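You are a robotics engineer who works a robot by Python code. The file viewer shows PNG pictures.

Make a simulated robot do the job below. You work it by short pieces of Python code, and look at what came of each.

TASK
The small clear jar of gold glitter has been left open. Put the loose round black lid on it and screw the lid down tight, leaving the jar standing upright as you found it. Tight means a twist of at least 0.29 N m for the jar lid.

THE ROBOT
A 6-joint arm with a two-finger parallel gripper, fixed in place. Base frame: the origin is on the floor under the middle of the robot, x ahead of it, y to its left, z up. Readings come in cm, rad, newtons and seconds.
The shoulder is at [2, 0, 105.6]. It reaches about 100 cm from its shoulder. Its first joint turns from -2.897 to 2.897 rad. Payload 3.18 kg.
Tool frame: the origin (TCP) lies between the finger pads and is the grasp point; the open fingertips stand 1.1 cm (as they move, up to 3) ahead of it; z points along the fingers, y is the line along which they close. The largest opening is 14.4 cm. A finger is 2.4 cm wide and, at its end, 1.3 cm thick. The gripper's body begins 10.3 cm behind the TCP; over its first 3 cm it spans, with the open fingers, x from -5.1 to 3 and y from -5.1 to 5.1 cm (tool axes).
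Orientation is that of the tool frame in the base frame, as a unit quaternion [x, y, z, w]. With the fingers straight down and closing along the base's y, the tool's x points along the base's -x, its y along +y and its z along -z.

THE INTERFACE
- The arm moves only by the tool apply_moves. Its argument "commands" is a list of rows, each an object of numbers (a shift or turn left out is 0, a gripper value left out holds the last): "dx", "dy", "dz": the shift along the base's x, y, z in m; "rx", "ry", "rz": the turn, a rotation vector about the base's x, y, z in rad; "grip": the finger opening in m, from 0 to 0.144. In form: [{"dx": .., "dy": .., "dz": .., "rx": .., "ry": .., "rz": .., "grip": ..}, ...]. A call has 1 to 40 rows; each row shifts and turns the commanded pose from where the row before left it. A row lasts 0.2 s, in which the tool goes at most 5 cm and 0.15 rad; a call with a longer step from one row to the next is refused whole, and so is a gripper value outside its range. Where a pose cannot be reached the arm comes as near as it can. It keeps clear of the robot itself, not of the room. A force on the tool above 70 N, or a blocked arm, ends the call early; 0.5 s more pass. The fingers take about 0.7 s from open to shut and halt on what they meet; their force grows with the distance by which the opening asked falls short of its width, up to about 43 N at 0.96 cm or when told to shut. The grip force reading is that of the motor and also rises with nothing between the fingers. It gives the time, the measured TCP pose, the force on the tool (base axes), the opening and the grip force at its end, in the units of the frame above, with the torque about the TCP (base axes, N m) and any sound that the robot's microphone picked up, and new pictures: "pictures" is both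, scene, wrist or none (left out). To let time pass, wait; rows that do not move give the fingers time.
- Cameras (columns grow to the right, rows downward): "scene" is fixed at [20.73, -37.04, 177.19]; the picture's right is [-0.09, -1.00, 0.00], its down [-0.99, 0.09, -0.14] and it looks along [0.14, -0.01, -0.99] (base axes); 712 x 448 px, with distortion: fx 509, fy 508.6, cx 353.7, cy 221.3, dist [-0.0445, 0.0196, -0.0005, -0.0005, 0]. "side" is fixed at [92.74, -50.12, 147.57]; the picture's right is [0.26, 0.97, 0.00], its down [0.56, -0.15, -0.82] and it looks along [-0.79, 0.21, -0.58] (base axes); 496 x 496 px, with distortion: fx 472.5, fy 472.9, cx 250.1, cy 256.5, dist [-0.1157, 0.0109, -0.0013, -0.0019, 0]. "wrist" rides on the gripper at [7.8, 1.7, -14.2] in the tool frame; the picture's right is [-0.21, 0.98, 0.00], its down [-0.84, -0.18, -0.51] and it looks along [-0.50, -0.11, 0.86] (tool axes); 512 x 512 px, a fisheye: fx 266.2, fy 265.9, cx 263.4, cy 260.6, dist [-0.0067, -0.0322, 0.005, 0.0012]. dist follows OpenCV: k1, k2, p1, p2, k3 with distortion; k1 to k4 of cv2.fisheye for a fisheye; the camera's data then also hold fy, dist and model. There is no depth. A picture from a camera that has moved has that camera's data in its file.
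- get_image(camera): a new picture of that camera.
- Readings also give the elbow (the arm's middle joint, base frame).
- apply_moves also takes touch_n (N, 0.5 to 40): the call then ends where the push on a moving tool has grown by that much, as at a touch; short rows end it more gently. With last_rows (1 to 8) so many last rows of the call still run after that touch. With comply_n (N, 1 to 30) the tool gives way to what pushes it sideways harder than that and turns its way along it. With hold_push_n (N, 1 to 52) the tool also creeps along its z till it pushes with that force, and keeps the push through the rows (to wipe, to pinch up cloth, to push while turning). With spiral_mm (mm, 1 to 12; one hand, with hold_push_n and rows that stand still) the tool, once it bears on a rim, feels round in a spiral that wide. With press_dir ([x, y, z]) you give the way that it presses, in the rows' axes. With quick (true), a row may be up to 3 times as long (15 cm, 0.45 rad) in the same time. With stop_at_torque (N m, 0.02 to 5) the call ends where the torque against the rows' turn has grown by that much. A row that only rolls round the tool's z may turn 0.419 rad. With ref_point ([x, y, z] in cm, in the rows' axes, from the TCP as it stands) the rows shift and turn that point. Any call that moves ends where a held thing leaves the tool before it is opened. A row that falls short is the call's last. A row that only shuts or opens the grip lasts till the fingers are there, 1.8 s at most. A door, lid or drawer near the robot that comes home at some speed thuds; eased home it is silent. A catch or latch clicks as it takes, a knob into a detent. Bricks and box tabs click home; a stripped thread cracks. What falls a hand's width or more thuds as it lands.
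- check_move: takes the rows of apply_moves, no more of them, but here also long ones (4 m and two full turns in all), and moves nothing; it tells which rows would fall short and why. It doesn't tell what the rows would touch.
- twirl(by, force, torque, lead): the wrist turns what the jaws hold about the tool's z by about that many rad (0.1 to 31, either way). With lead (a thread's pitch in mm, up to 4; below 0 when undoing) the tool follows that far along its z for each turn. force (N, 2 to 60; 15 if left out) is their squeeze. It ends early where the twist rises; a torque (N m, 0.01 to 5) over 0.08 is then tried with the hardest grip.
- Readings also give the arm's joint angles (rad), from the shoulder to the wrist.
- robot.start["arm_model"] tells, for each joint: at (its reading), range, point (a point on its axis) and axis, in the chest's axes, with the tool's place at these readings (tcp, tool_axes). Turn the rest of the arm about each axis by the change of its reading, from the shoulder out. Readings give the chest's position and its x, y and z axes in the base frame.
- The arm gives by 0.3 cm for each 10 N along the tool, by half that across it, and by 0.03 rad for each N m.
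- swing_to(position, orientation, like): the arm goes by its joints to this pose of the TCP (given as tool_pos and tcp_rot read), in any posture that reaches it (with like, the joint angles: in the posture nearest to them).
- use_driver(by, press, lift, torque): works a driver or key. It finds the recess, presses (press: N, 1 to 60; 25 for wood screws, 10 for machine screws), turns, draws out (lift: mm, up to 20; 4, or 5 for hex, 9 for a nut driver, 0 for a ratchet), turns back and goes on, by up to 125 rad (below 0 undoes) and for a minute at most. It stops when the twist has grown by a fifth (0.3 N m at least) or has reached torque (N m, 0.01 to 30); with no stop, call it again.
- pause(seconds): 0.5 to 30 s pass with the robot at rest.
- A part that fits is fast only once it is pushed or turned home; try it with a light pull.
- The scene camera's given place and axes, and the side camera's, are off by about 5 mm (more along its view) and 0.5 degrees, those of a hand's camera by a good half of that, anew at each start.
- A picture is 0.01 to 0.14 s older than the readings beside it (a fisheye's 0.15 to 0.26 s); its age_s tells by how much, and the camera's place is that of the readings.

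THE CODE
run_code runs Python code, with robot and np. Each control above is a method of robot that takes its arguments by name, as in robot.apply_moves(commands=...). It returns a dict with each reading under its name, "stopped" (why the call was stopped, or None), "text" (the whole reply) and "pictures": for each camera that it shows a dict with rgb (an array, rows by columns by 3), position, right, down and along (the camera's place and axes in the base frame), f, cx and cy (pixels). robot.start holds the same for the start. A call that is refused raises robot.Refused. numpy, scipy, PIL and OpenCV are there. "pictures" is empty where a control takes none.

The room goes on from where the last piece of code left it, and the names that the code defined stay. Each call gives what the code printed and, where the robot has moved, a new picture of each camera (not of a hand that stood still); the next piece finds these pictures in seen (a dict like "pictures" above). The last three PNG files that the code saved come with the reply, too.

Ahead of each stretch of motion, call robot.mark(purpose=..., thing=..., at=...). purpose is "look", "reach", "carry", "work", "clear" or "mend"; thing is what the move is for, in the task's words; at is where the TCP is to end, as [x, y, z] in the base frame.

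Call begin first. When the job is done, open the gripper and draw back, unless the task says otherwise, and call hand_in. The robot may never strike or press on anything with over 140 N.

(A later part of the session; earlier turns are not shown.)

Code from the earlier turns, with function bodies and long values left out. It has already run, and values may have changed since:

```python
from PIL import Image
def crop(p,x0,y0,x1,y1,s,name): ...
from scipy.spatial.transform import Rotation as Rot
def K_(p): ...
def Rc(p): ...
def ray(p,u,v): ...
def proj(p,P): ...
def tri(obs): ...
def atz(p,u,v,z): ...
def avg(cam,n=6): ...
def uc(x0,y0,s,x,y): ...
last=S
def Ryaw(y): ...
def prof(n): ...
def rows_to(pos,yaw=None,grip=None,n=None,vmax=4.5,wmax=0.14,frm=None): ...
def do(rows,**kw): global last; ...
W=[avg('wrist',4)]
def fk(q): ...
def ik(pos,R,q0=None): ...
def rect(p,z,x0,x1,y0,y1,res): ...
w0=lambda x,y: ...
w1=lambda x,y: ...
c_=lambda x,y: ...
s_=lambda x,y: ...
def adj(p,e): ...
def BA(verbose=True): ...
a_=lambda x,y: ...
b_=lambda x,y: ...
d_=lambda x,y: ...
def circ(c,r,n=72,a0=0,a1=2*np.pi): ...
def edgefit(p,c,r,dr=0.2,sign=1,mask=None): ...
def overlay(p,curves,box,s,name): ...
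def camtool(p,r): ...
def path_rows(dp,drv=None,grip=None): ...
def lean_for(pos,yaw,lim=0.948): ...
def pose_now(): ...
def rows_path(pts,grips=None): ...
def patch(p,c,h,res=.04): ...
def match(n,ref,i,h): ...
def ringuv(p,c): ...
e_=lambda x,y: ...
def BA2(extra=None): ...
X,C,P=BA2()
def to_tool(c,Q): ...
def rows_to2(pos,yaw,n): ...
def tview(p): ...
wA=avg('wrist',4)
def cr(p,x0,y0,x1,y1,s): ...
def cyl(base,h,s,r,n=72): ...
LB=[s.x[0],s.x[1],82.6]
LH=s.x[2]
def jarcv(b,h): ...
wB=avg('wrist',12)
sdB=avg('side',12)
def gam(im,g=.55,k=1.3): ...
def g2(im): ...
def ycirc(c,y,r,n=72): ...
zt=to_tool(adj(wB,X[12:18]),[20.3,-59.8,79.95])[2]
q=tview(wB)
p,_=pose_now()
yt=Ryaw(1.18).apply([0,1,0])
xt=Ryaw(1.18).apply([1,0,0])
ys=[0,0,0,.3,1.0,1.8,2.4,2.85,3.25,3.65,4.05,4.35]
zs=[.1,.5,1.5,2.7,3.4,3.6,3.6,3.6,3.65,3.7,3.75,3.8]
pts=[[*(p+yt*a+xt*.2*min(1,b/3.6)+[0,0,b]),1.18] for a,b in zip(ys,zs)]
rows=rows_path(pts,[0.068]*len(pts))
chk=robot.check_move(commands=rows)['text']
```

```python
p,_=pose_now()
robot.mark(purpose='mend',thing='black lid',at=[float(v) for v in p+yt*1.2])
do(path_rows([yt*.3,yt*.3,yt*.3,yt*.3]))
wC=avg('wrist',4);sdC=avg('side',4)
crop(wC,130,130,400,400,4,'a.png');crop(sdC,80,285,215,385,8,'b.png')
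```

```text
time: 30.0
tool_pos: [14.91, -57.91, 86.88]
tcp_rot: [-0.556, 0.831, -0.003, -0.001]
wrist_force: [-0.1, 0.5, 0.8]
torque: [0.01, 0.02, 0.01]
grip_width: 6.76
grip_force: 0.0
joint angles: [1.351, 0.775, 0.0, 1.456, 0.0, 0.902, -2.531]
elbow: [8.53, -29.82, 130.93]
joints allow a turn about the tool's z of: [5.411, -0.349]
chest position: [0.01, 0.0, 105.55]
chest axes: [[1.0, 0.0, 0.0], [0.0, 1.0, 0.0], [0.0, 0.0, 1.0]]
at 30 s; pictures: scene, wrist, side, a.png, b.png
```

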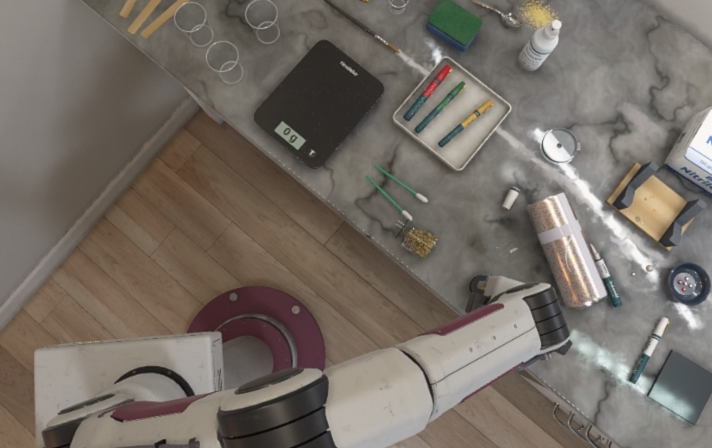

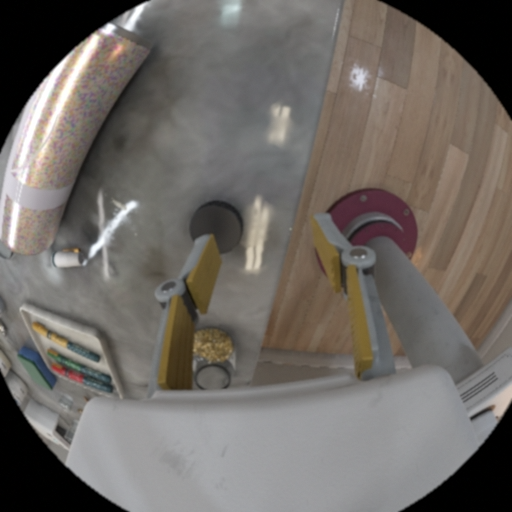

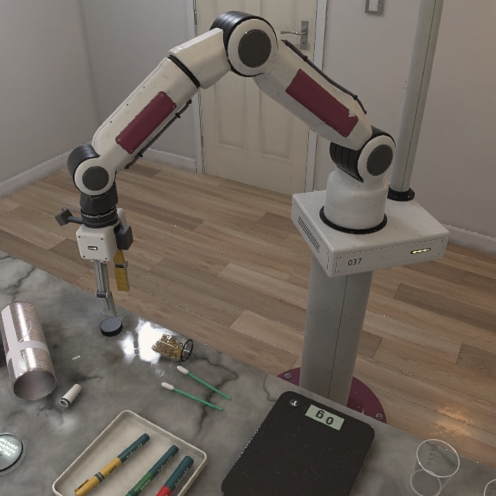

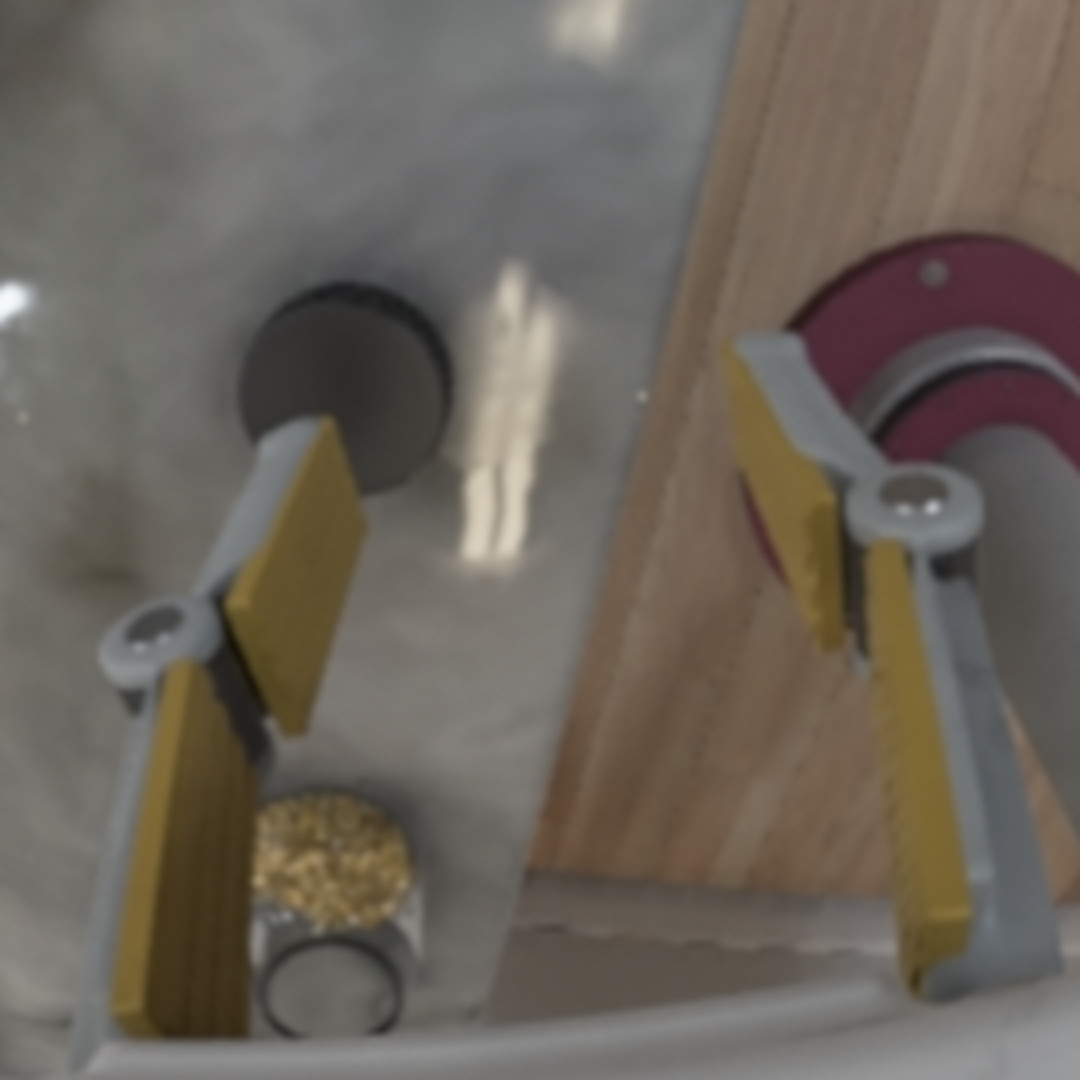

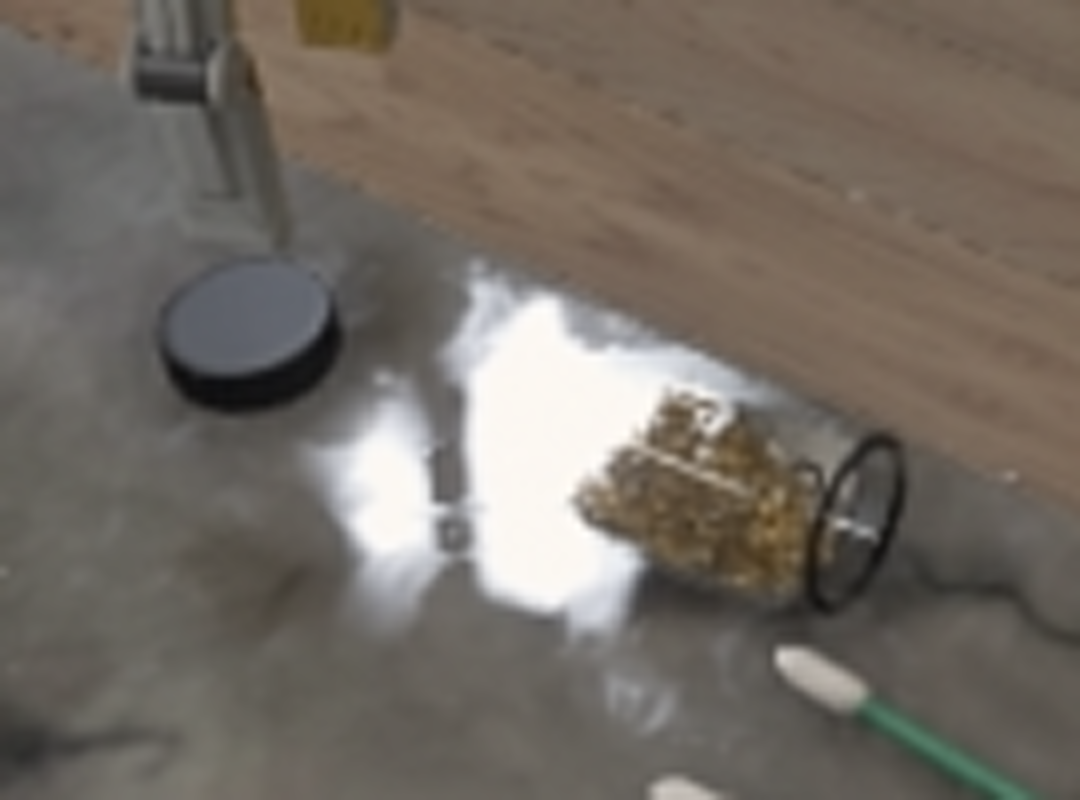

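```python
from scipy.spatial.transform import Slerp
wc=adj(wC,X[12:18]);LID=atz(wc,*uc(130,130,4,341,398),81.15);print(LID,atz(adj(sdC,X[6:12]),*uc(80,285,8,248,317),81.15))
TZ=79.93
a=np.array([np.cos(LH),np.sin(LH),0]);b=np.array([-a[1],a[0],0]);up=np.array([0,0,1.])
def Rgr(beta):return Rot.from_rotvec(b*beta)*Ryaw(LH)
q=np.array(last['joint angles'])
for be in(20,30,35,40,45):
    R=Rgr(np.radians(be));pos=np.array([LB[0],LB[1],TZ+2.6])+a*3.3-R.apply([0,0,1.4]);q=ik(pos,R,q);print(be,R.apply([0,0,1]).round(2),pos.round(2),q.round(2))
def smooth(t):t=np.clip(t,0,1);return t*t*(3-2*t)
def righting(beta,dyaw,n,G0,G1,R0_=None,off=np.array([0,0,1.4])):
    out=[]
    for t in np.arange(1,n+1)/n:
        u=smooth(t/.92);u=.5*u+.5*np.clip(t/.92,0,1)
        R=Rot.from_rotvec([0,0,dyaw*smooth(t/.95)])*Rot.from_rotvec(-b*np.pi/2*u)*(R0_ or Rgr(beta))
        G=G0+(G1-G0)*smooth(t)+up*2.3*np.sin(np.pi*t**.8)
        out.append((G-R.apply(off),R,G,u))
    return out
G0=np.array([LB[0],LB[1],TZ+2.6])+a*3.3;G1=np.array([28.3,-50.2,TZ+3.3+.7])
for be in(35,40):
  for dy in(-40,-55,-70,-90,-130,-150,-170):
    R=Rgr(np.radians(be));q=ik(G0-R.apply([0,0,1.4]),R,[.8,.7,0,1.7,-1,.9,-1]);Q=[q]
    for pos,R,G,u in righting(np.radians(be),np.radians(dy),24,G0,G1):q=ik(pos,R,q);Q.append(q)
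    Q=np.array(Q);print(be,dy,Q[0].round(2),Q[-1].round(2),'j5',Q[:,5].min().round(2),Q[:,5].max().round(2),'step',abs(np.diff(Q,axis=0)).max().round(2))
```

```text
[ 18.54814277 -59.74949087  81.15      ] [ 18.36602417 -59.85737067  81.15      ]
20 [-0.22 -0.27 -0.94] [ 28.75 -48.31  83.85] [ 0.9   0.71  0.    1.76 -0.57  0.67 -1.34]
30 [-0.32 -0.39 -0.87] [ 28.89 -48.14  83.74] [ 0.82  0.74 -0.    1.79 -0.84  0.72 -1.03]
35 [-0.36 -0.45 -0.82] [ 28.96 -48.06  83.68] [ 0.78  0.76  0.    1.8  -0.96  0.77 -0.9 ]
40 [-0.41 -0.5  -0.77] [ 29.02 -47.99  83.6 ] [ 0.74  0.78 -0.    1.81 -1.05  0.83 -0.78]
45 [-0.45 -0.55 -0.71] [ 29.08 -47.92  83.52] [ 0.71  0.82 -0.    1.81 -1.13  0.9  -0.68]
35 -40 [ 0.78  0.76  0.    1.8  -0.96  0.77 -0.9 ] [ 1.5   0.92 -0.    1.66  1.12  1.12 -2.52] j5 0.74 1.13 step 0.12
35 -55 [ 0.78  0.76  0.    1.8  -0.96  0.77 -0.9 ] [ 1.5   0.83  0.    1.9   1.42  0.96 -2.63] j5 0.75 0.96 step 0.13
35 -70 [ 0.78  0.76  0.    1.8  -0.96  0.77 -0.9 ] [ 1.46  0.76  0.    2.1   1.81  0.87 -2.81] j5 0.69 0.87 step 0.18
35 -90 [ 0.78  0.76  0.    1.8  -0.96  0.77 -0.9 ] [ 1.34  0.71 -0.    2.3   2.42  0.86 -3.04] j5 0.51 0.86 step 0.3
35 -130 [ 0.78  0.76  0.    1.8  -0.96  0.77 -0.9 ] [ 0.9   0.7   0.    2.35  3.66  0.88 -3.2 ] j5 0.2 0.88 step 0.93
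35 -150 [ 0.78  0.76  0.    1.8  -0.96  0.77 -0.9 ] [ 0.74  0.74  0.    2.17  4.28  0.85 -3.39] j5 0.05 0.9 step 1.43
35 -170 [ 0.78  0.76  0.    1.8  -0.96  0.77 -0.9 ] [ 0.68  0.82  0.    1.92 -1.45  0.95  2.65] j5 0.12 0.95 step 1.78
40 -40 [ 0.74  0.78  0.    1.81 -1.05  0.83 -0.78] [ 1.47  0.88 -0.    1.68  1.07  1.05 -2.45] j5 0.77 1.06 step 0.12
40 -55 [ 0.74  0.78  0.    1.81 -1.05  0.83 -0.78] [ 1.47  0.79  0.    1.89  1.36  0.88 -2.55] j5 0.78 0.88 step 0.13
40 -70 [ 0.74  0.78  0.    1.81 -1.05  0.83 -0.78] [ 1.43  0.72  0.    2.08  1.74  0.77 -2.71] j5 0.64 0.84 step 0.19
40 -90 [ 0.74  0.78  0.    1.81 -1.05  0.83 -0.78] [ 1.31  0.67 -0.    2.27  2.38  0.72 -2.96] j5 0.45 0.87 step 0.32
40 -130 [ 0.74  0.78  0.    1.81 -1.05  0.83 -0.78] [ 0.92  0.66  0.    2.31  3.68  0.72 -3.26] j5 0.12 0.92 step 1.27
40 -150 [ 0.74  0.78  0.    1.81 -1.05  0.83 -0.78] [ 0.77  0.7   0.    2.15  1.2  -0.74 -0.35] j5 -0.74 0.95 step 1.14
40 -170 [ 0.74  0.78  0.    1.81 -1.05  0.83 -0.78] [ 0.71  0.78 -0.    1.92 -1.39  0.87  2.56] j5 0.18 0.98 step 0.93
at 30 s; pictures: none, as the robot has not moved
```

```python
def finger_pts(w,lid=False):
    Q=[[x,s*(w/2+t),z] for s in(-1,1) for x in(-1.25,0,1.25) for t in(0,.7,1.4) for z in(3,2,1,0,-1.5,-3)]
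    Q+=[[x,s*(w/2+t),z] for s in(-1,1) for x in(-1.7,0,1.7) for t in(0.2,2.1) for z in(-3.5,-6,-9)]
    Q=np.array(Q,float)
    return np.vstack([Q,circ([0,0,3.2],2.3,24)]) if lid else Q
def cyl_dist(Q,base,ax,r=2.65,h=8.3):
    d=Q-np.array(base);s=d@ax;rr=np.linalg.norm(d-np.outer(s,ax),axis=1)
    e1=rr-r;e2=np.maximum(s-h,-s);return (np.hypot(np.maximum(e1,0),np.maximum(e2,0))+np.minimum(np.maximum(e1,e2),0)).min()
def rows_poses(poses,grips=None):
    p,R=pose_now();dp=[];dr=[]
    for q,R2 in poses:dp.append(q-p);dr.append((R2*R.inv()).as_rotvec());p,R=q,R2
    return path_rows(dp,dr,grips)
def report(poses,w,base,ax,lid=False):
    q=np.array(last['joint angles']);m=99
    for pos,R in poses:
        q=ik(pos,R,q);Q=pos+R.apply(finger_pts(w,lid));c=cyl_dist(Q,base,ax);m=min(m,c)
        print(pos.round(1),q.round(2),'jar %.2f table %.2f'%(c,Q[:,2].min()-TZ))
    return m
Rg=Rgr(np.radians(40));PG=G0-Rg.apply([0,0,1.4]);PRE=PG+np.array([0,0,6.3])
p,R=pose_now();sl=Slerp([0,1],Rot.concatenate([R,Rg]));fs=np.cumsum(prof(10)).clip(0,1)
poses=[(p+(PRE-p)*f+up*1.6*np.sin(np.pi*f),sl(f)) for f in fs]
m=report(poses,6.8,[LB[0],LB[1],TZ+2.6],a)
rows=rows_poses(poses);chk=robot.check_move(commands=rows)['text'];print(chk)
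if 'every row' in chk and m>1.5:
    robot.mark(purpose='mend',thing='jar of gold glitter',at=[float(v) for v in PG])
    do(rows)
    wD=avg('wrist',6)
    overlay(adj(wD,X[12:18]),jarcv([LB[0],LB[1],TZ+2.6],LH),(150,190,390,400),4,'a.png');crop(wD,210,230,350,380,7,'b.png')
```

```text
[ 15.6 -57.5  87.2] [ 1.33  0.75 -0.    1.49 -0.03  0.87 -2.48] jar 9.23 table 4.19
[ 16.8 -56.7  87.8] [ 1.29  0.71  0.    1.56 -0.09  0.81 -2.37] jar 8.06 table 4.76
[ 18.3 -55.6  88.6] [ 1.22  0.66 -0.    1.63 -0.2   0.75 -2.2 ] jar 6.65 table 5.46
[ 20.1 -54.3  89.4] [ 1.15  0.62 -0.    1.7  -0.34  0.71 -1.98] jar 5.19 table 6.14
[ 22. -53.  90.] [ 1.06  0.6   0.    1.75 -0.51  0.69 -1.73] jar 3.81 table 6.66
[ 23.9 -51.6  90.2] [ 0.98  0.59  0.    1.79 -0.67  0.71 -1.47] jar 2.63 table 6.95
[ 25.7 -50.4  90.3] [ 0.89  0.6   0.    1.81 -0.8   0.76 -1.25] jar 2.34 table 7.02
[ 27.2 -49.3  90.1] [ 0.82  0.63 -0.    1.81 -0.89  0.81 -1.09] jar 2.55 table 6.98
[ 28.4 -48.4  90. ] [ 0.77  0.65 -0.    1.81 -0.94  0.87 -0.97] jar 2.72 table 6.91
[ 29.  -48.   89.9] [ 0.74  0.66 -0.    1.8  -0.96  0.9  -0.92] jar 2.81 table 6.87
every row is in reach
time: 32.5
tool_pos: [29.09, -48.02, 89.96]
tcp_rot: [-0.404, 0.848, -0.146, -0.31]
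wrist_force: [-0.4, 0.3, 0.3]
torque: [0.02, -0.01, -0.02]
grip_width: 6.76
grip_force: 0.1
joint angles: [0.744, 0.668, 0.0, 1.796, -0.956, 0.902, -0.929]
elbow: [22.28, -18.44, 133.86]
joints allow a turn about the tool's z of: [3.84, -2.094]
chest position: [0.01, 0.0, 105.55]
chest axes: [[1.0, 0.0, 0.0], [0.0, 1.0, 0.0], [0.0, 0.0, 1.0]]
at 32 s; pictures: scene, wrist, side, a.png, b.png
```

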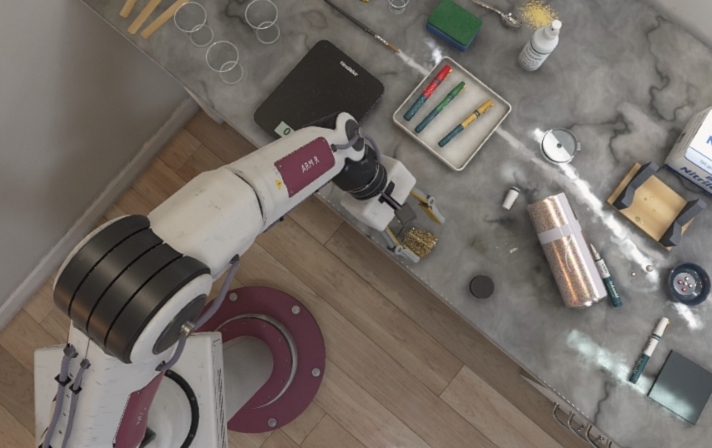

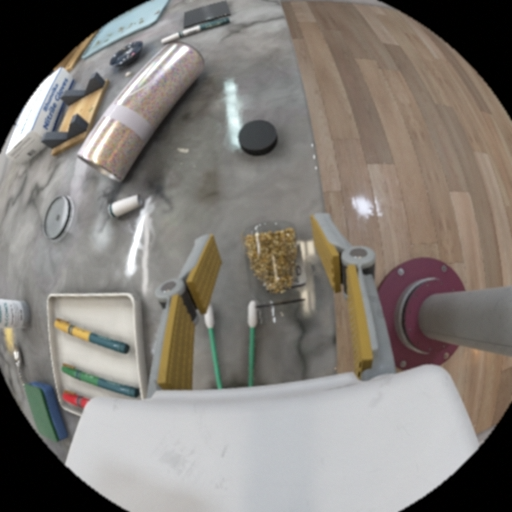

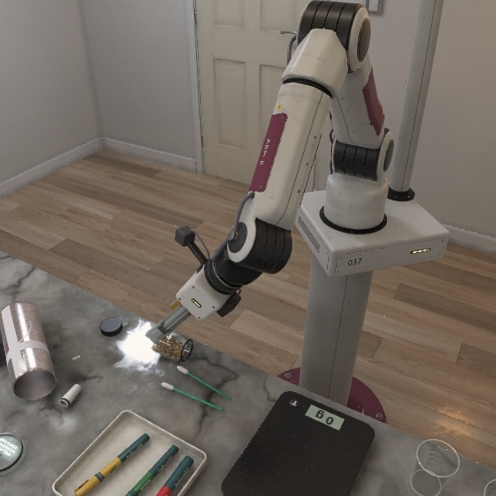

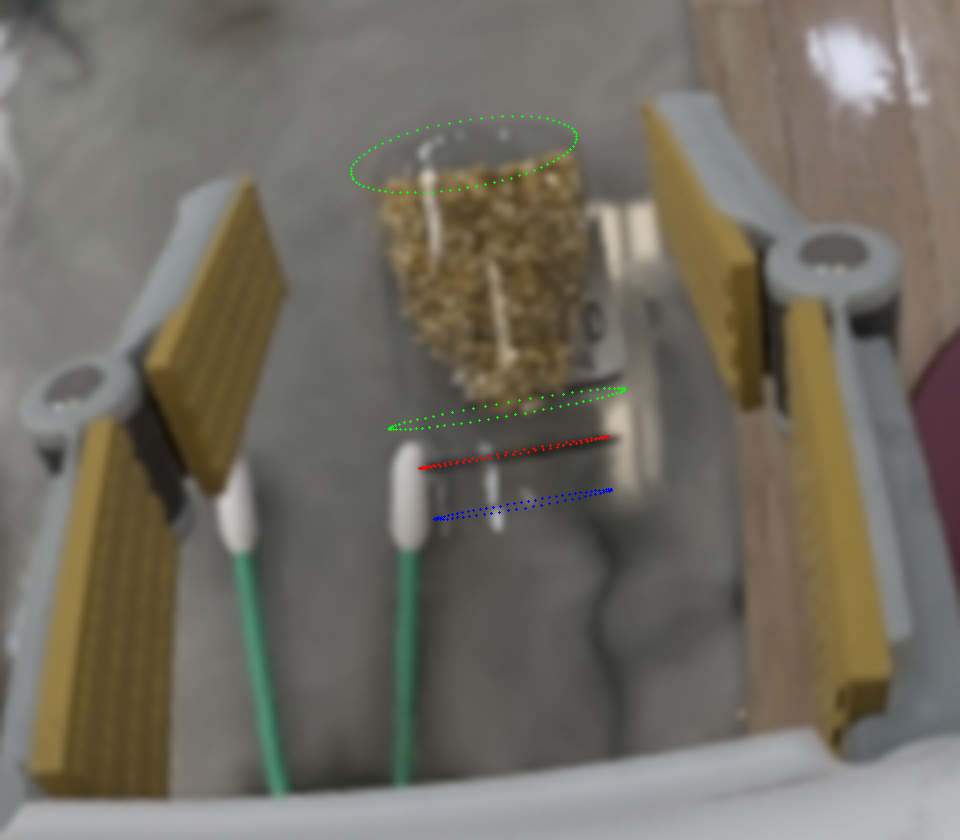

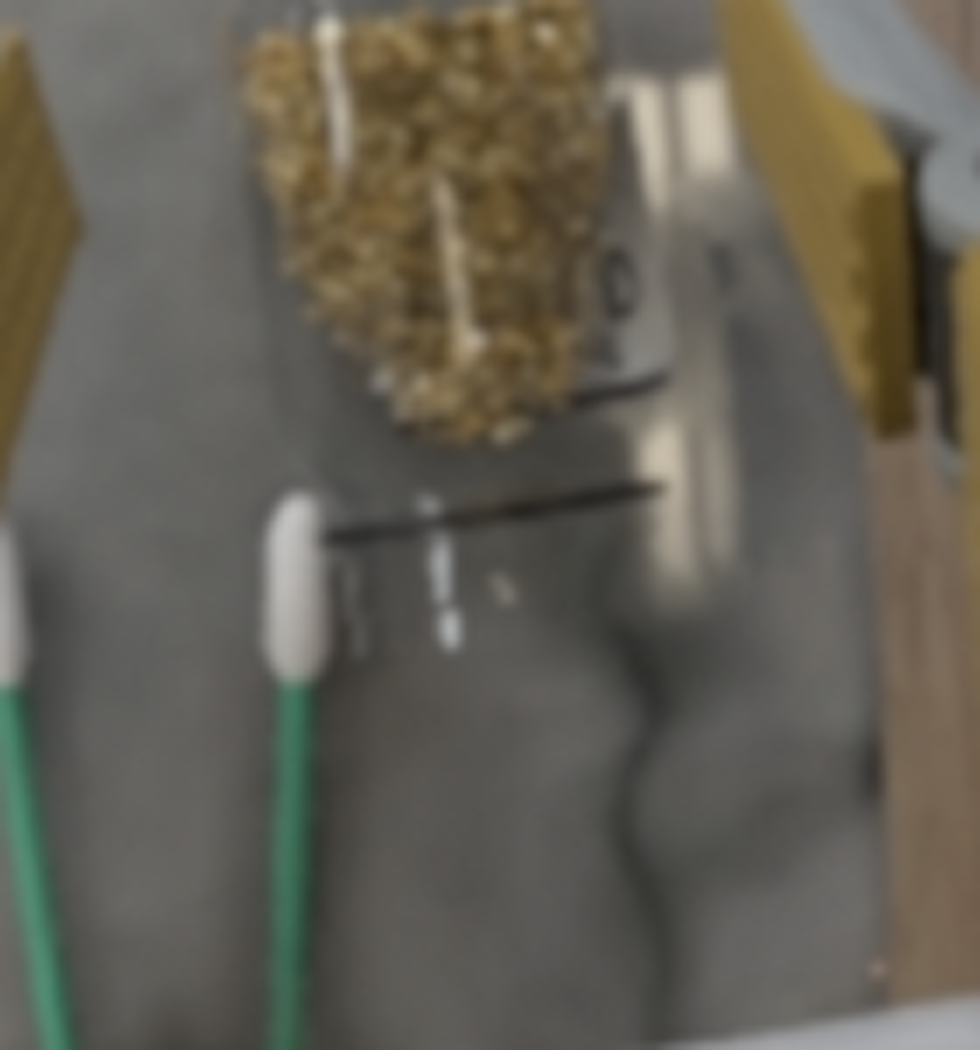

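```python
wd=adj(wD,X[12:18]);e1=atz(wd,*uc(210,230,7,316,541),TZ+2.6);e2=atz(wd,*uc(210,230,7,664,487),TZ+2.6)
print(e1,e2,np.linalg.norm(e2-e1),np.arctan2(*(e2-e1)[[1,0]])-np.pi/2,LH)
rc=(e1+e2)/2;dl=rc-(np.array([LB[0],LB[1],TZ+2.6])+a*6.75);print(dl@a,dl@b)
G0=G0+dl;PG=PG+dl;JB=np.array([LB[0],LB[1],TZ+2.6])+dl
p,R=pose_now();poses=[(p+(PG-p)*f,Rg) for f in np.cumsum(prof(5))]
robot.mark(purpose='mend',thing='jar of gold glitter',at=[float(v) for v in PG])
do(rows_poses(poses))
wE=avg('wrist',6)
overlay(adj(wE,X[12:18]),jarcv(JB,LH),(150,150,390,380),4,'a.png')
```

```text
[ 32.26064287 -47.3045031   82.53      ] [ 28.88793577 -44.4861633   82.53      ] 4.395246564603713 0.8747033746933397 0.8887861830570006
0.052831360978499574 0.10993147210036139
time: 33.9
tool_pos: [29.0, -47.88, 83.61]
tcp_rot: [-0.403, 0.849, -0.148, -0.308]
wrist_force: [0.6, 0.2, 0.7]
torque: [0.0, 0.0, 0.02]
grip_width: 6.76
grip_force: 0.0
joint angles: [0.742, 0.785, 0.0, 1.812, -1.052, 0.826, -0.777]
elbow: [24.5, -20.32, 130.76]
joints allow a turn about the tool's z of: [3.665, -2.094]
chest position: [0.01, 0.0, 105.55]
chest axes: [[1.0, 0.0, 0.0], [0.0, 1.0, 0.0], [0.0, 0.0, 1.0]]
at 34 s; pictures: scene, wrist, side, a.png
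```

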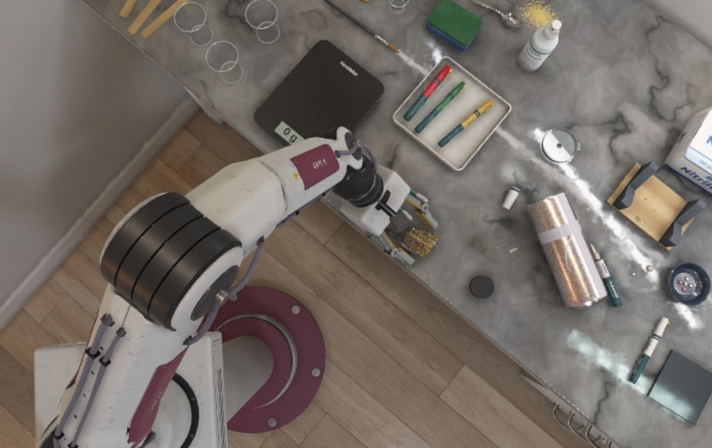

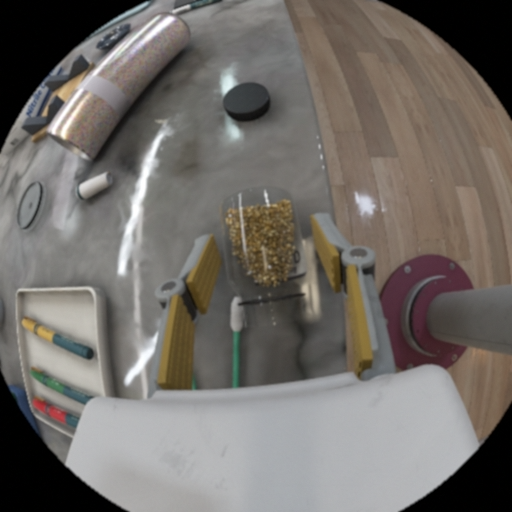

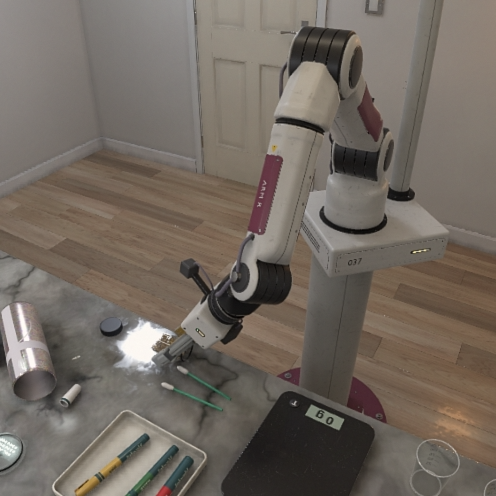

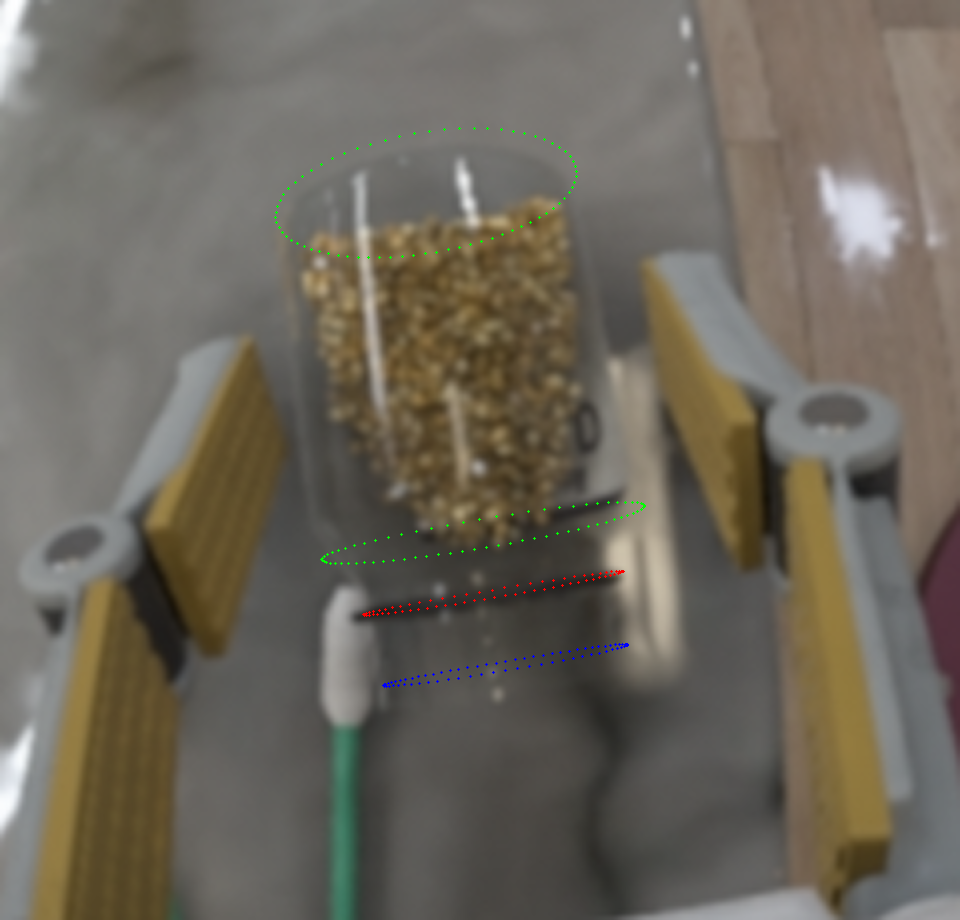

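```python
do([dict(grip=0.045)])
wF=avg('wrist',4)
overlay(adj(wF,X[12:18]),jarcv(JB,LH),(150,150,390,380),4,'a.png')
p,R=pose_now();print(p,PG,(R*Rg.inv()).as_rotvec())
G1=np.array([28.2,-49.9,TZ+3.3+.8]);off=Rg.inv().apply(G0-p)
path=righting(None,np.radians(-57),26,G0,G1,Rg,off)
JP=Rg.inv().apply(np.vstack([cyl(JB,LH,0,2.6),cyl(JB,LH,5.8,2.6),cyl(JB,LH,8.3,2.1)])-p)
q=np.array(last['joint angles'])
for pos,R,G,u in path:
    q=ik(pos,R,q);print(pos.round(1),q.round(2),'jar low %.2f finger low %.2f cam %.1f'%((pos+R.apply(JP))[:,2].min()-TZ,(pos+R.apply(finger_pts(5.2)))[:,2].min()-TZ,(pos+R.apply([7.8,1.7,-14.2]))[2]-TZ))
rows=rows_poses([(x[0],x[1]) for x in path]);print(robot.check_move(commands=rows)['text'],max(np.linalg.norm([r['rx'],r['ry'],r['rz']]) for r in rows))
```

```text
time: 34.9
tool_pos: [29.0, -47.87, 83.58]
tcp_rot: [-0.403, 0.849, -0.147, -0.307]
wrist_force: [-0.9, 0.2, -0.7]
mean force: [-0.1, 0.06, 0.3]
torque: [0.01, -0.02, -0.03]
grip_width: 5.17
grip_force: 23.9
joint angles: [0.744, 0.785, 0.0, 1.812, -1.052, 0.826, -0.777]
elbow: [24.3, -20.51, 130.61]
joints allow a turn about the tool's z of: [3.665, -2.094]
chest position: [0.01, 0.0, 105.55]
chest axes: [[1.0, 0.0, 0.0], [0.0, 1.0, 0.0], [0.0, 0.0, 1.0]]
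[ 28.97924679 -47.89122352  83.47810338] [ 28.96682325 -47.87499209  83.60246222] [ 0.00150651 -0.00389771 -0.00222015]
[ 29.  -47.9  84. ] [ 0.76  0.76  0.    1.81 -1.01  0.81 -0.84] jar low 0.42 finger low 0.98 cam 20.1
[ 28.9 -48.   84.5] [ 0.78  0.75  0.    1.8  -0.94  0.8  -0.9 ] jar low 0.67 finger low 1.38 cam 20.6
[ 28.9 -48.1  84.9] [ 0.8   0.73 -0.    1.78 -0.85  0.79 -0.98] jar low 0.86 finger low 1.73 cam 21.1
[ 28.9 -48.2  85.2] [ 0.83  0.72  0.    1.75 -0.76  0.78 -1.06] jar low 1.01 finger low 2.05 cam 21.5
[ 28.8 -48.3  85.5] [ 0.85  0.71 -0.    1.73 -0.65  0.78 -1.15] jar low 1.12 finger low 2.35 cam 21.8
[ 28.8 -48.4  85.8] [ 0.89  0.71  0.    1.7  -0.55  0.79 -1.23] jar low 1.20 finger low 2.63 cam 22.0
[ 28.7 -48.5  86.1] [ 0.92  0.7  -0.    1.67 -0.43  0.8  -1.31] jar low 1.25 finger low 2.90 cam 22.0
[ 28.7 -48.7  86.3] [ 0.96  0.7  -0.    1.65 -0.32  0.81 -1.38] jar low 1.29 finger low 3.14 cam 22.0
[ 28.6 -48.8  86.5] [ 1.    0.7   0.    1.63 -0.21  0.82 -1.44] jar low 1.32 finger low 3.38 cam 21.8
[ 28.5 -48.9  86.6] [ 1.04  0.7   0.    1.62 -0.1   0.83 -1.5 ] jar low 1.34 finger low 3.59 cam 21.4
[ 28.4 -49.1  86.7] [ 1.08  0.7   0.    1.61  0.01  0.83 -1.56] jar low 1.36 finger low 3.77 cam 20.9
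[ 28.3 -49.2  86.8] [ 1.12  0.7  -0.    1.61  0.12  0.83 -1.62] jar low 1.37 finger low 3.75 cam 20.3
[ 28.2 -49.3  86.8] [ 1.16  0.7   0.    1.63  0.24  0.82 -1.68] jar low 1.39 finger low 3.71 cam 19.5
[ 28.1 -49.4  86.8] [ 1.21  0.7   0.    1.65  0.35  0.81 -1.74] jar low 1.41 finger low 3.66 cam 18.7
[ 27.9 -49.5  86.8] [ 1.24  0.7  -0.    1.67  0.47  0.8  -1.81] jar low 1.42 finger low 3.60 cam 17.7
[ 27.8 -49.6  86.7] [ 1.28  0.69  0.    1.71  0.6   0.79 -1.89] jar low 1.44 finger low 3.53 cam 16.7
[ 27.7 -49.6  86.6] [ 1.32  0.7   0.    1.74  0.72  0.78 -1.98] jar low 1.46 finger low 3.44 cam 15.6
[ 27.6 -49.7  86.5] [ 1.35  0.7   0.    1.78  0.85  0.77 -2.08] jar low 1.47 finger low 3.35 cam 14.5
[ 27.5 -49.7  86.3] [ 1.37  0.71 -0.    1.81  0.97  0.77 -2.18] jar low 1.47 finger low 3.25 cam 13.4
[ 27.5 -49.7  86.2] [ 1.4   0.71 -0.    1.85  1.09  0.78 -2.27] jar low 1.46 finger low 3.13 cam 12.3
[ 27.4 -49.8  86. ] [ 1.42  0.72 -0.    1.88  1.19  0.8  -2.36] jar low 1.44 finger low 3.00 cam 11.2
[ 27.3 -49.8  85.8] [ 1.44  0.74  0.    1.9   1.28  0.82 -2.44] jar low 1.39 finger low 2.86 cam 10.2
[ 27.3 -49.8  85.6] [ 1.46  0.75 -0.    1.92  1.35  0.84 -2.51] jar low 1.32 finger low 2.70 cam 9.3
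[ 27.3 -49.8  85.3] [ 1.47  0.77 -0.    1.93  1.4   0.87 -2.56] jar low 1.22 finger low 2.53 cam 8.6
[ 27.3 -49.8  85.1] [ 1.47  0.77  0.    1.93  1.4   0.86 -2.56] jar low 1.02 finger low 2.33 cam 8.4
[ 27.3 -49.8  84.9] [ 1.47  0.78  0.    1.93  1.4   0.86 -2.57] jar low 0.80 finger low 2.11 cam 8.1
every row is in reach 0.10178320031813762
at 35 s; pictures: scene, wrist, side, a.png
```

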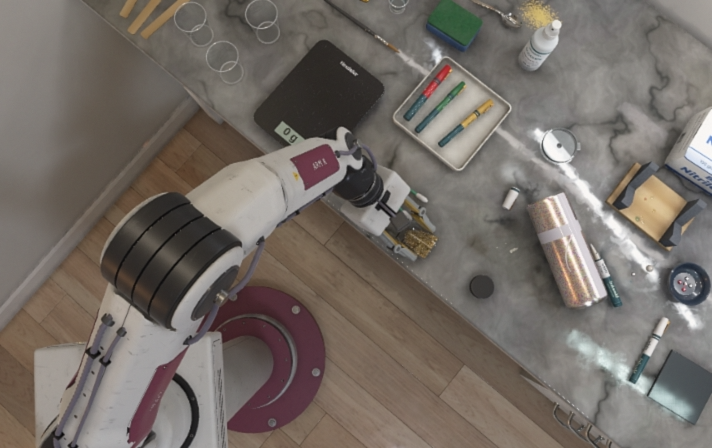

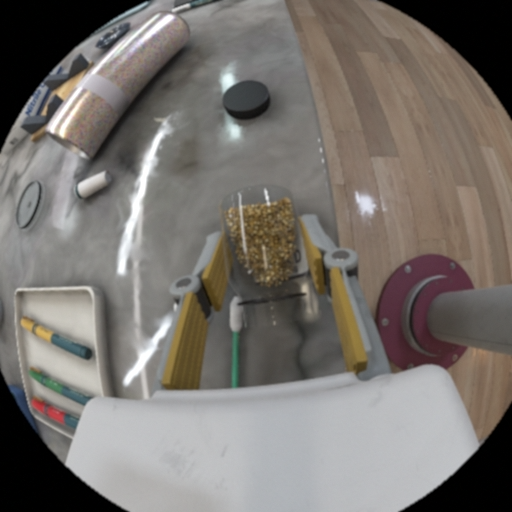

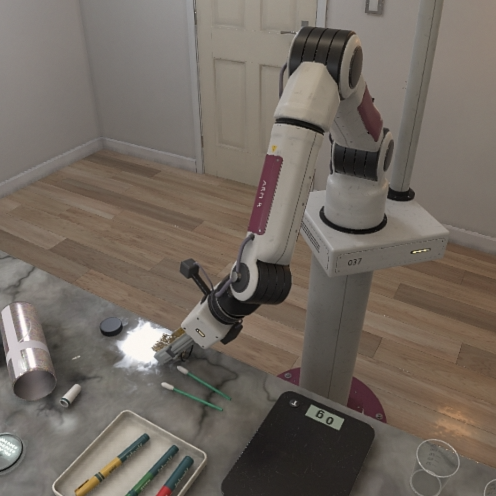

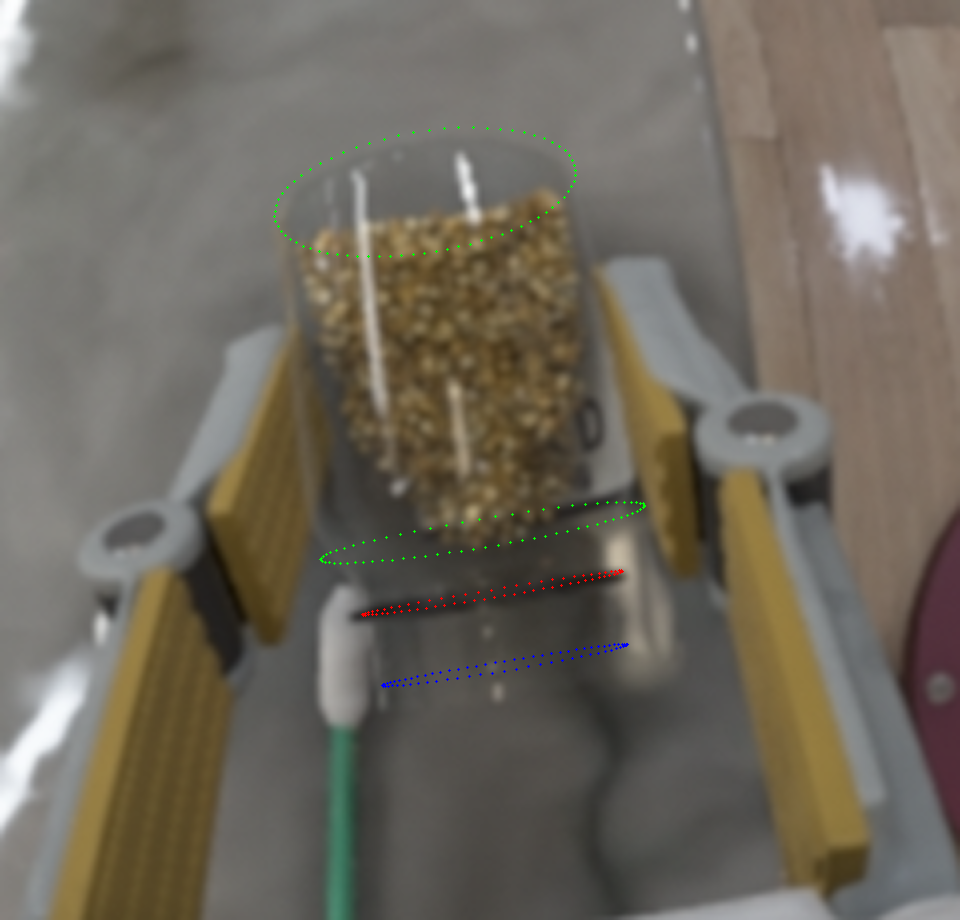

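```python
robot.mark(purpose='mend',thing='jar of gold glitter',at=[float(v) for v in path[-1][0]-up*.8])
do(rows)
wG=avg('wrist',4);sdG=avg('side',4)
def upcv(c,z0):return[(circ([*c[:2],z0],2.6),(0,255,0)),(circ([*c[:2],z0+5.5],2.6),(0,255,0)),(circ([*c[:2],z0+6.75],2.08),(255,0,0)),(circ([*c[:2],z0+8.3],1.95),(0,0,255))]
overlay(adj(wG,X[12:18]),upcv(G1,TZ+.8),(150,150,390,380),4,'a.png');overlay(adj(sdG,X[6:12]),upcv(G1,TZ+.8),(100,270,220,385),8,'b.png')
```

```text
time: 40.6
tool_pos: [27.3, -49.7, 84.93]
tcp_rot: [0.047, 0.905, -0.021, 0.423]
wrist_force: [-1.2, -0.1, -1.4]
torque: [0.02, -0.01, -0.02]
grip_width: 5.17
grip_force: 24.1
joint angles: [1.468, 0.777, 0.0, 1.934, 1.403, 0.864, -2.573]
elbow: [5.14, -29.97, 131.07]
joints allow a turn about the tool's z of: [5.585, -0.349]
chest position: [0.01, 0.0, 105.55]
chest axes: [[1.0, 0.0, 0.0], [0.0, 1.0, 0.0], [0.0, 0.0, 1.0]]
at 41 s; pictures: scene, wrist, side, a.png, b.png
```

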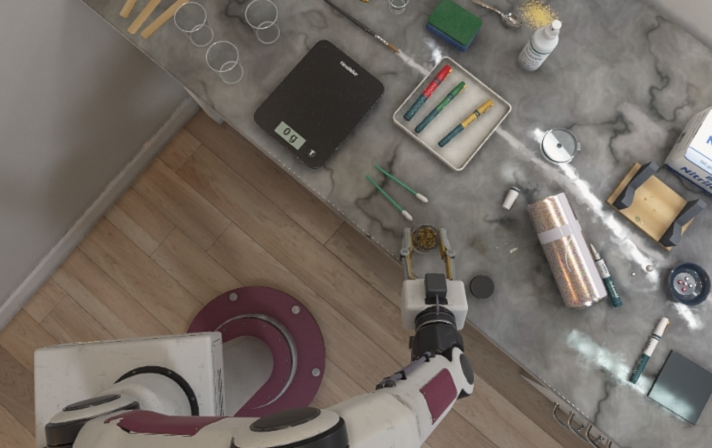

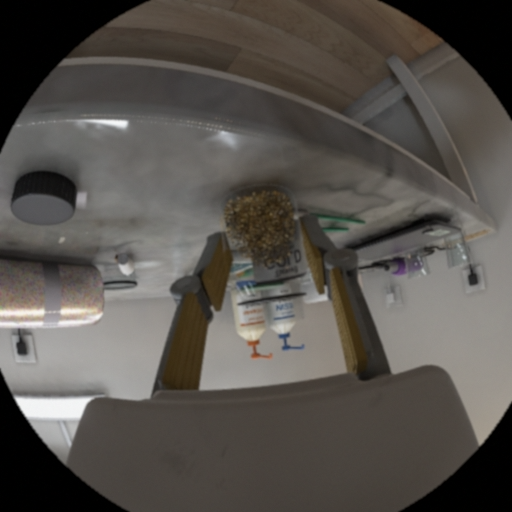

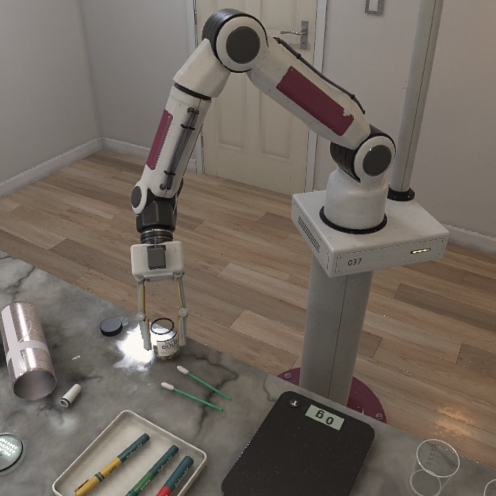

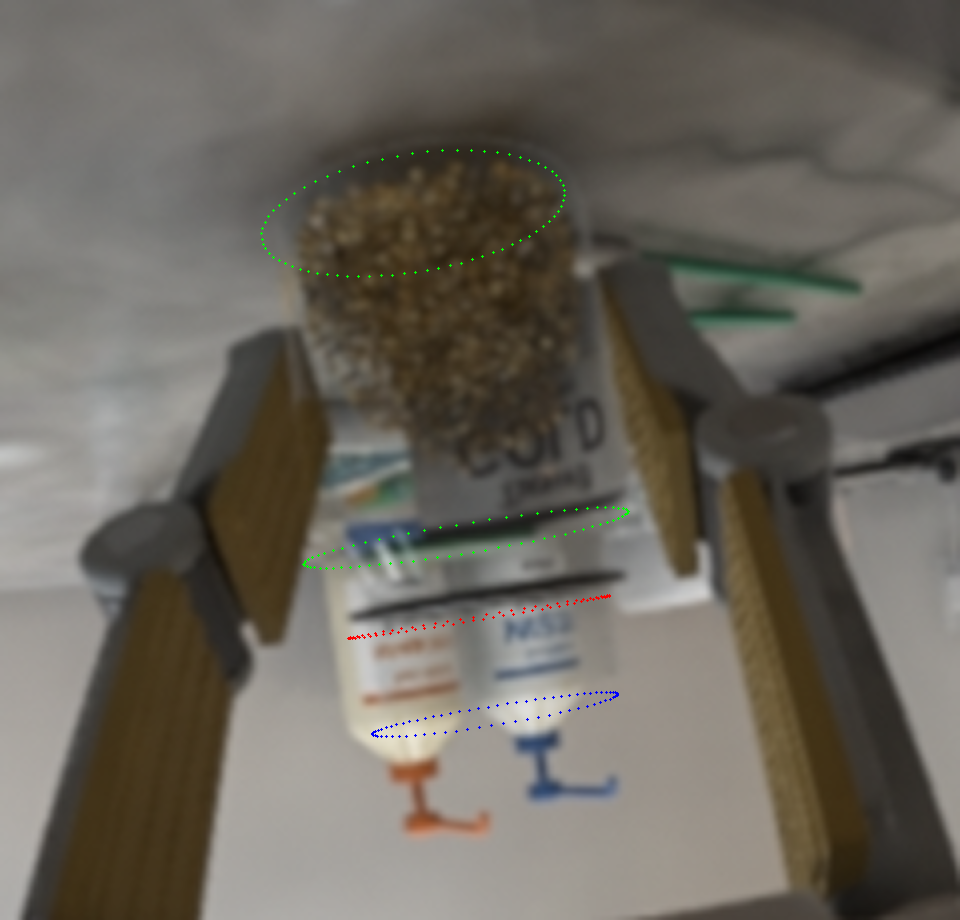

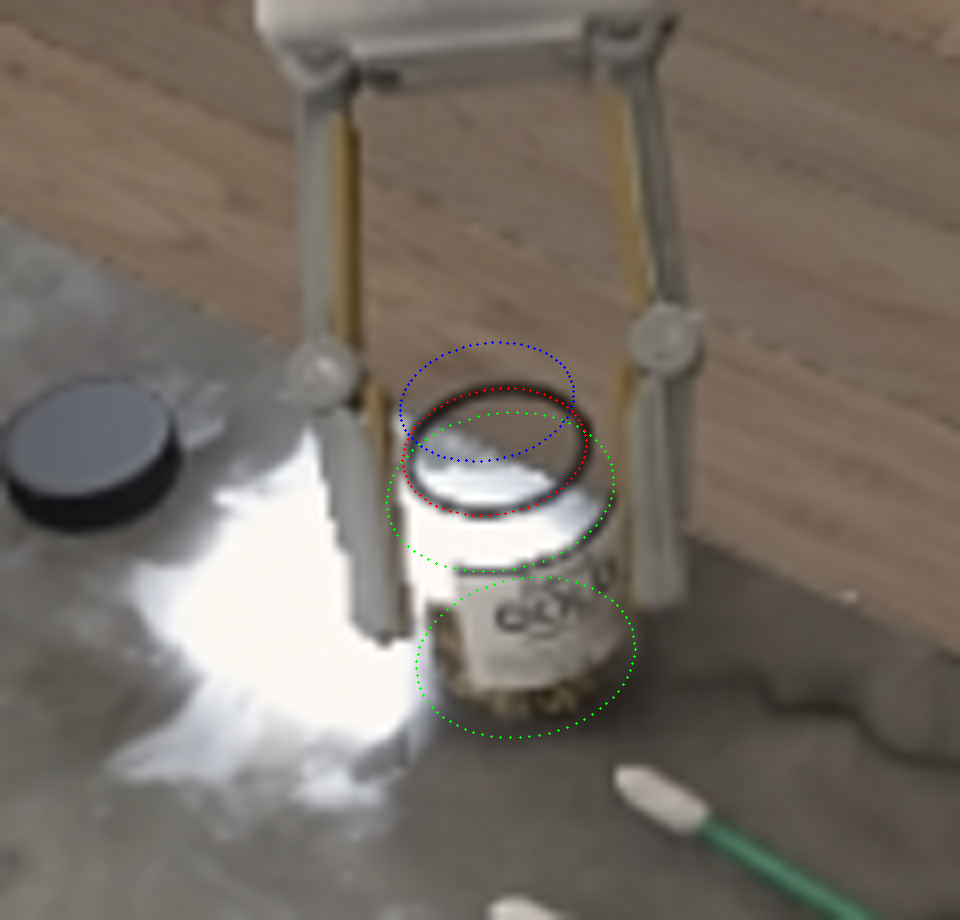

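```python
do(path_rows([[0,0,-.2]]*2+[[0,0,-.12]]*7),touch_n=3)
print(pose_now()[0])
wH=avg('wrist',8)
crop(wH,150,150,390,380,4,'a.png')
wh=adj(wH,X[12:18]);wh['rgb']=gam(wh['rgb'])
overlay(wh,[(circ([18.45,-59.8,TZ],2.2),(0,255,0)),(circ([18.45,-59.8,TZ+1.4],2.2),(255,0,0))],(0,150,110,250),9,'b.png')
```

```text
time: 43.1
tool_pos: [27.04, -49.78, 84.53]
tcp_rot: [0.046, 0.905, -0.021, 0.423]
wrist_force: [0.8, -0.7, 1.1]
torque: [-0.05, 0.01, 0.0]
grip_width: 5.17
grip_force: 23.9
joint angles: [1.47, 0.791, 0.0, 1.927, 1.408, 0.864, -2.583]
elbow: [5.23, -30.48, 130.73]
joints allow a turn about the tool's z of: [5.585, -0.349]
chest position: [0.01, 0.0, 105.55]
chest axes: [[1.0, 0.0, 0.0], [0.0, 1.0, 0.0], [0.0, 0.0, 1.0]]
stopped in row 8: the force on the tool changed by as much as was asked; the commanded pose now lies on the row's line, as far along as the tool got
[ 27.09384975 -49.81345372  84.37171232]
at 43 s; pictures: scene, wrist, side, a.png, b.png
```

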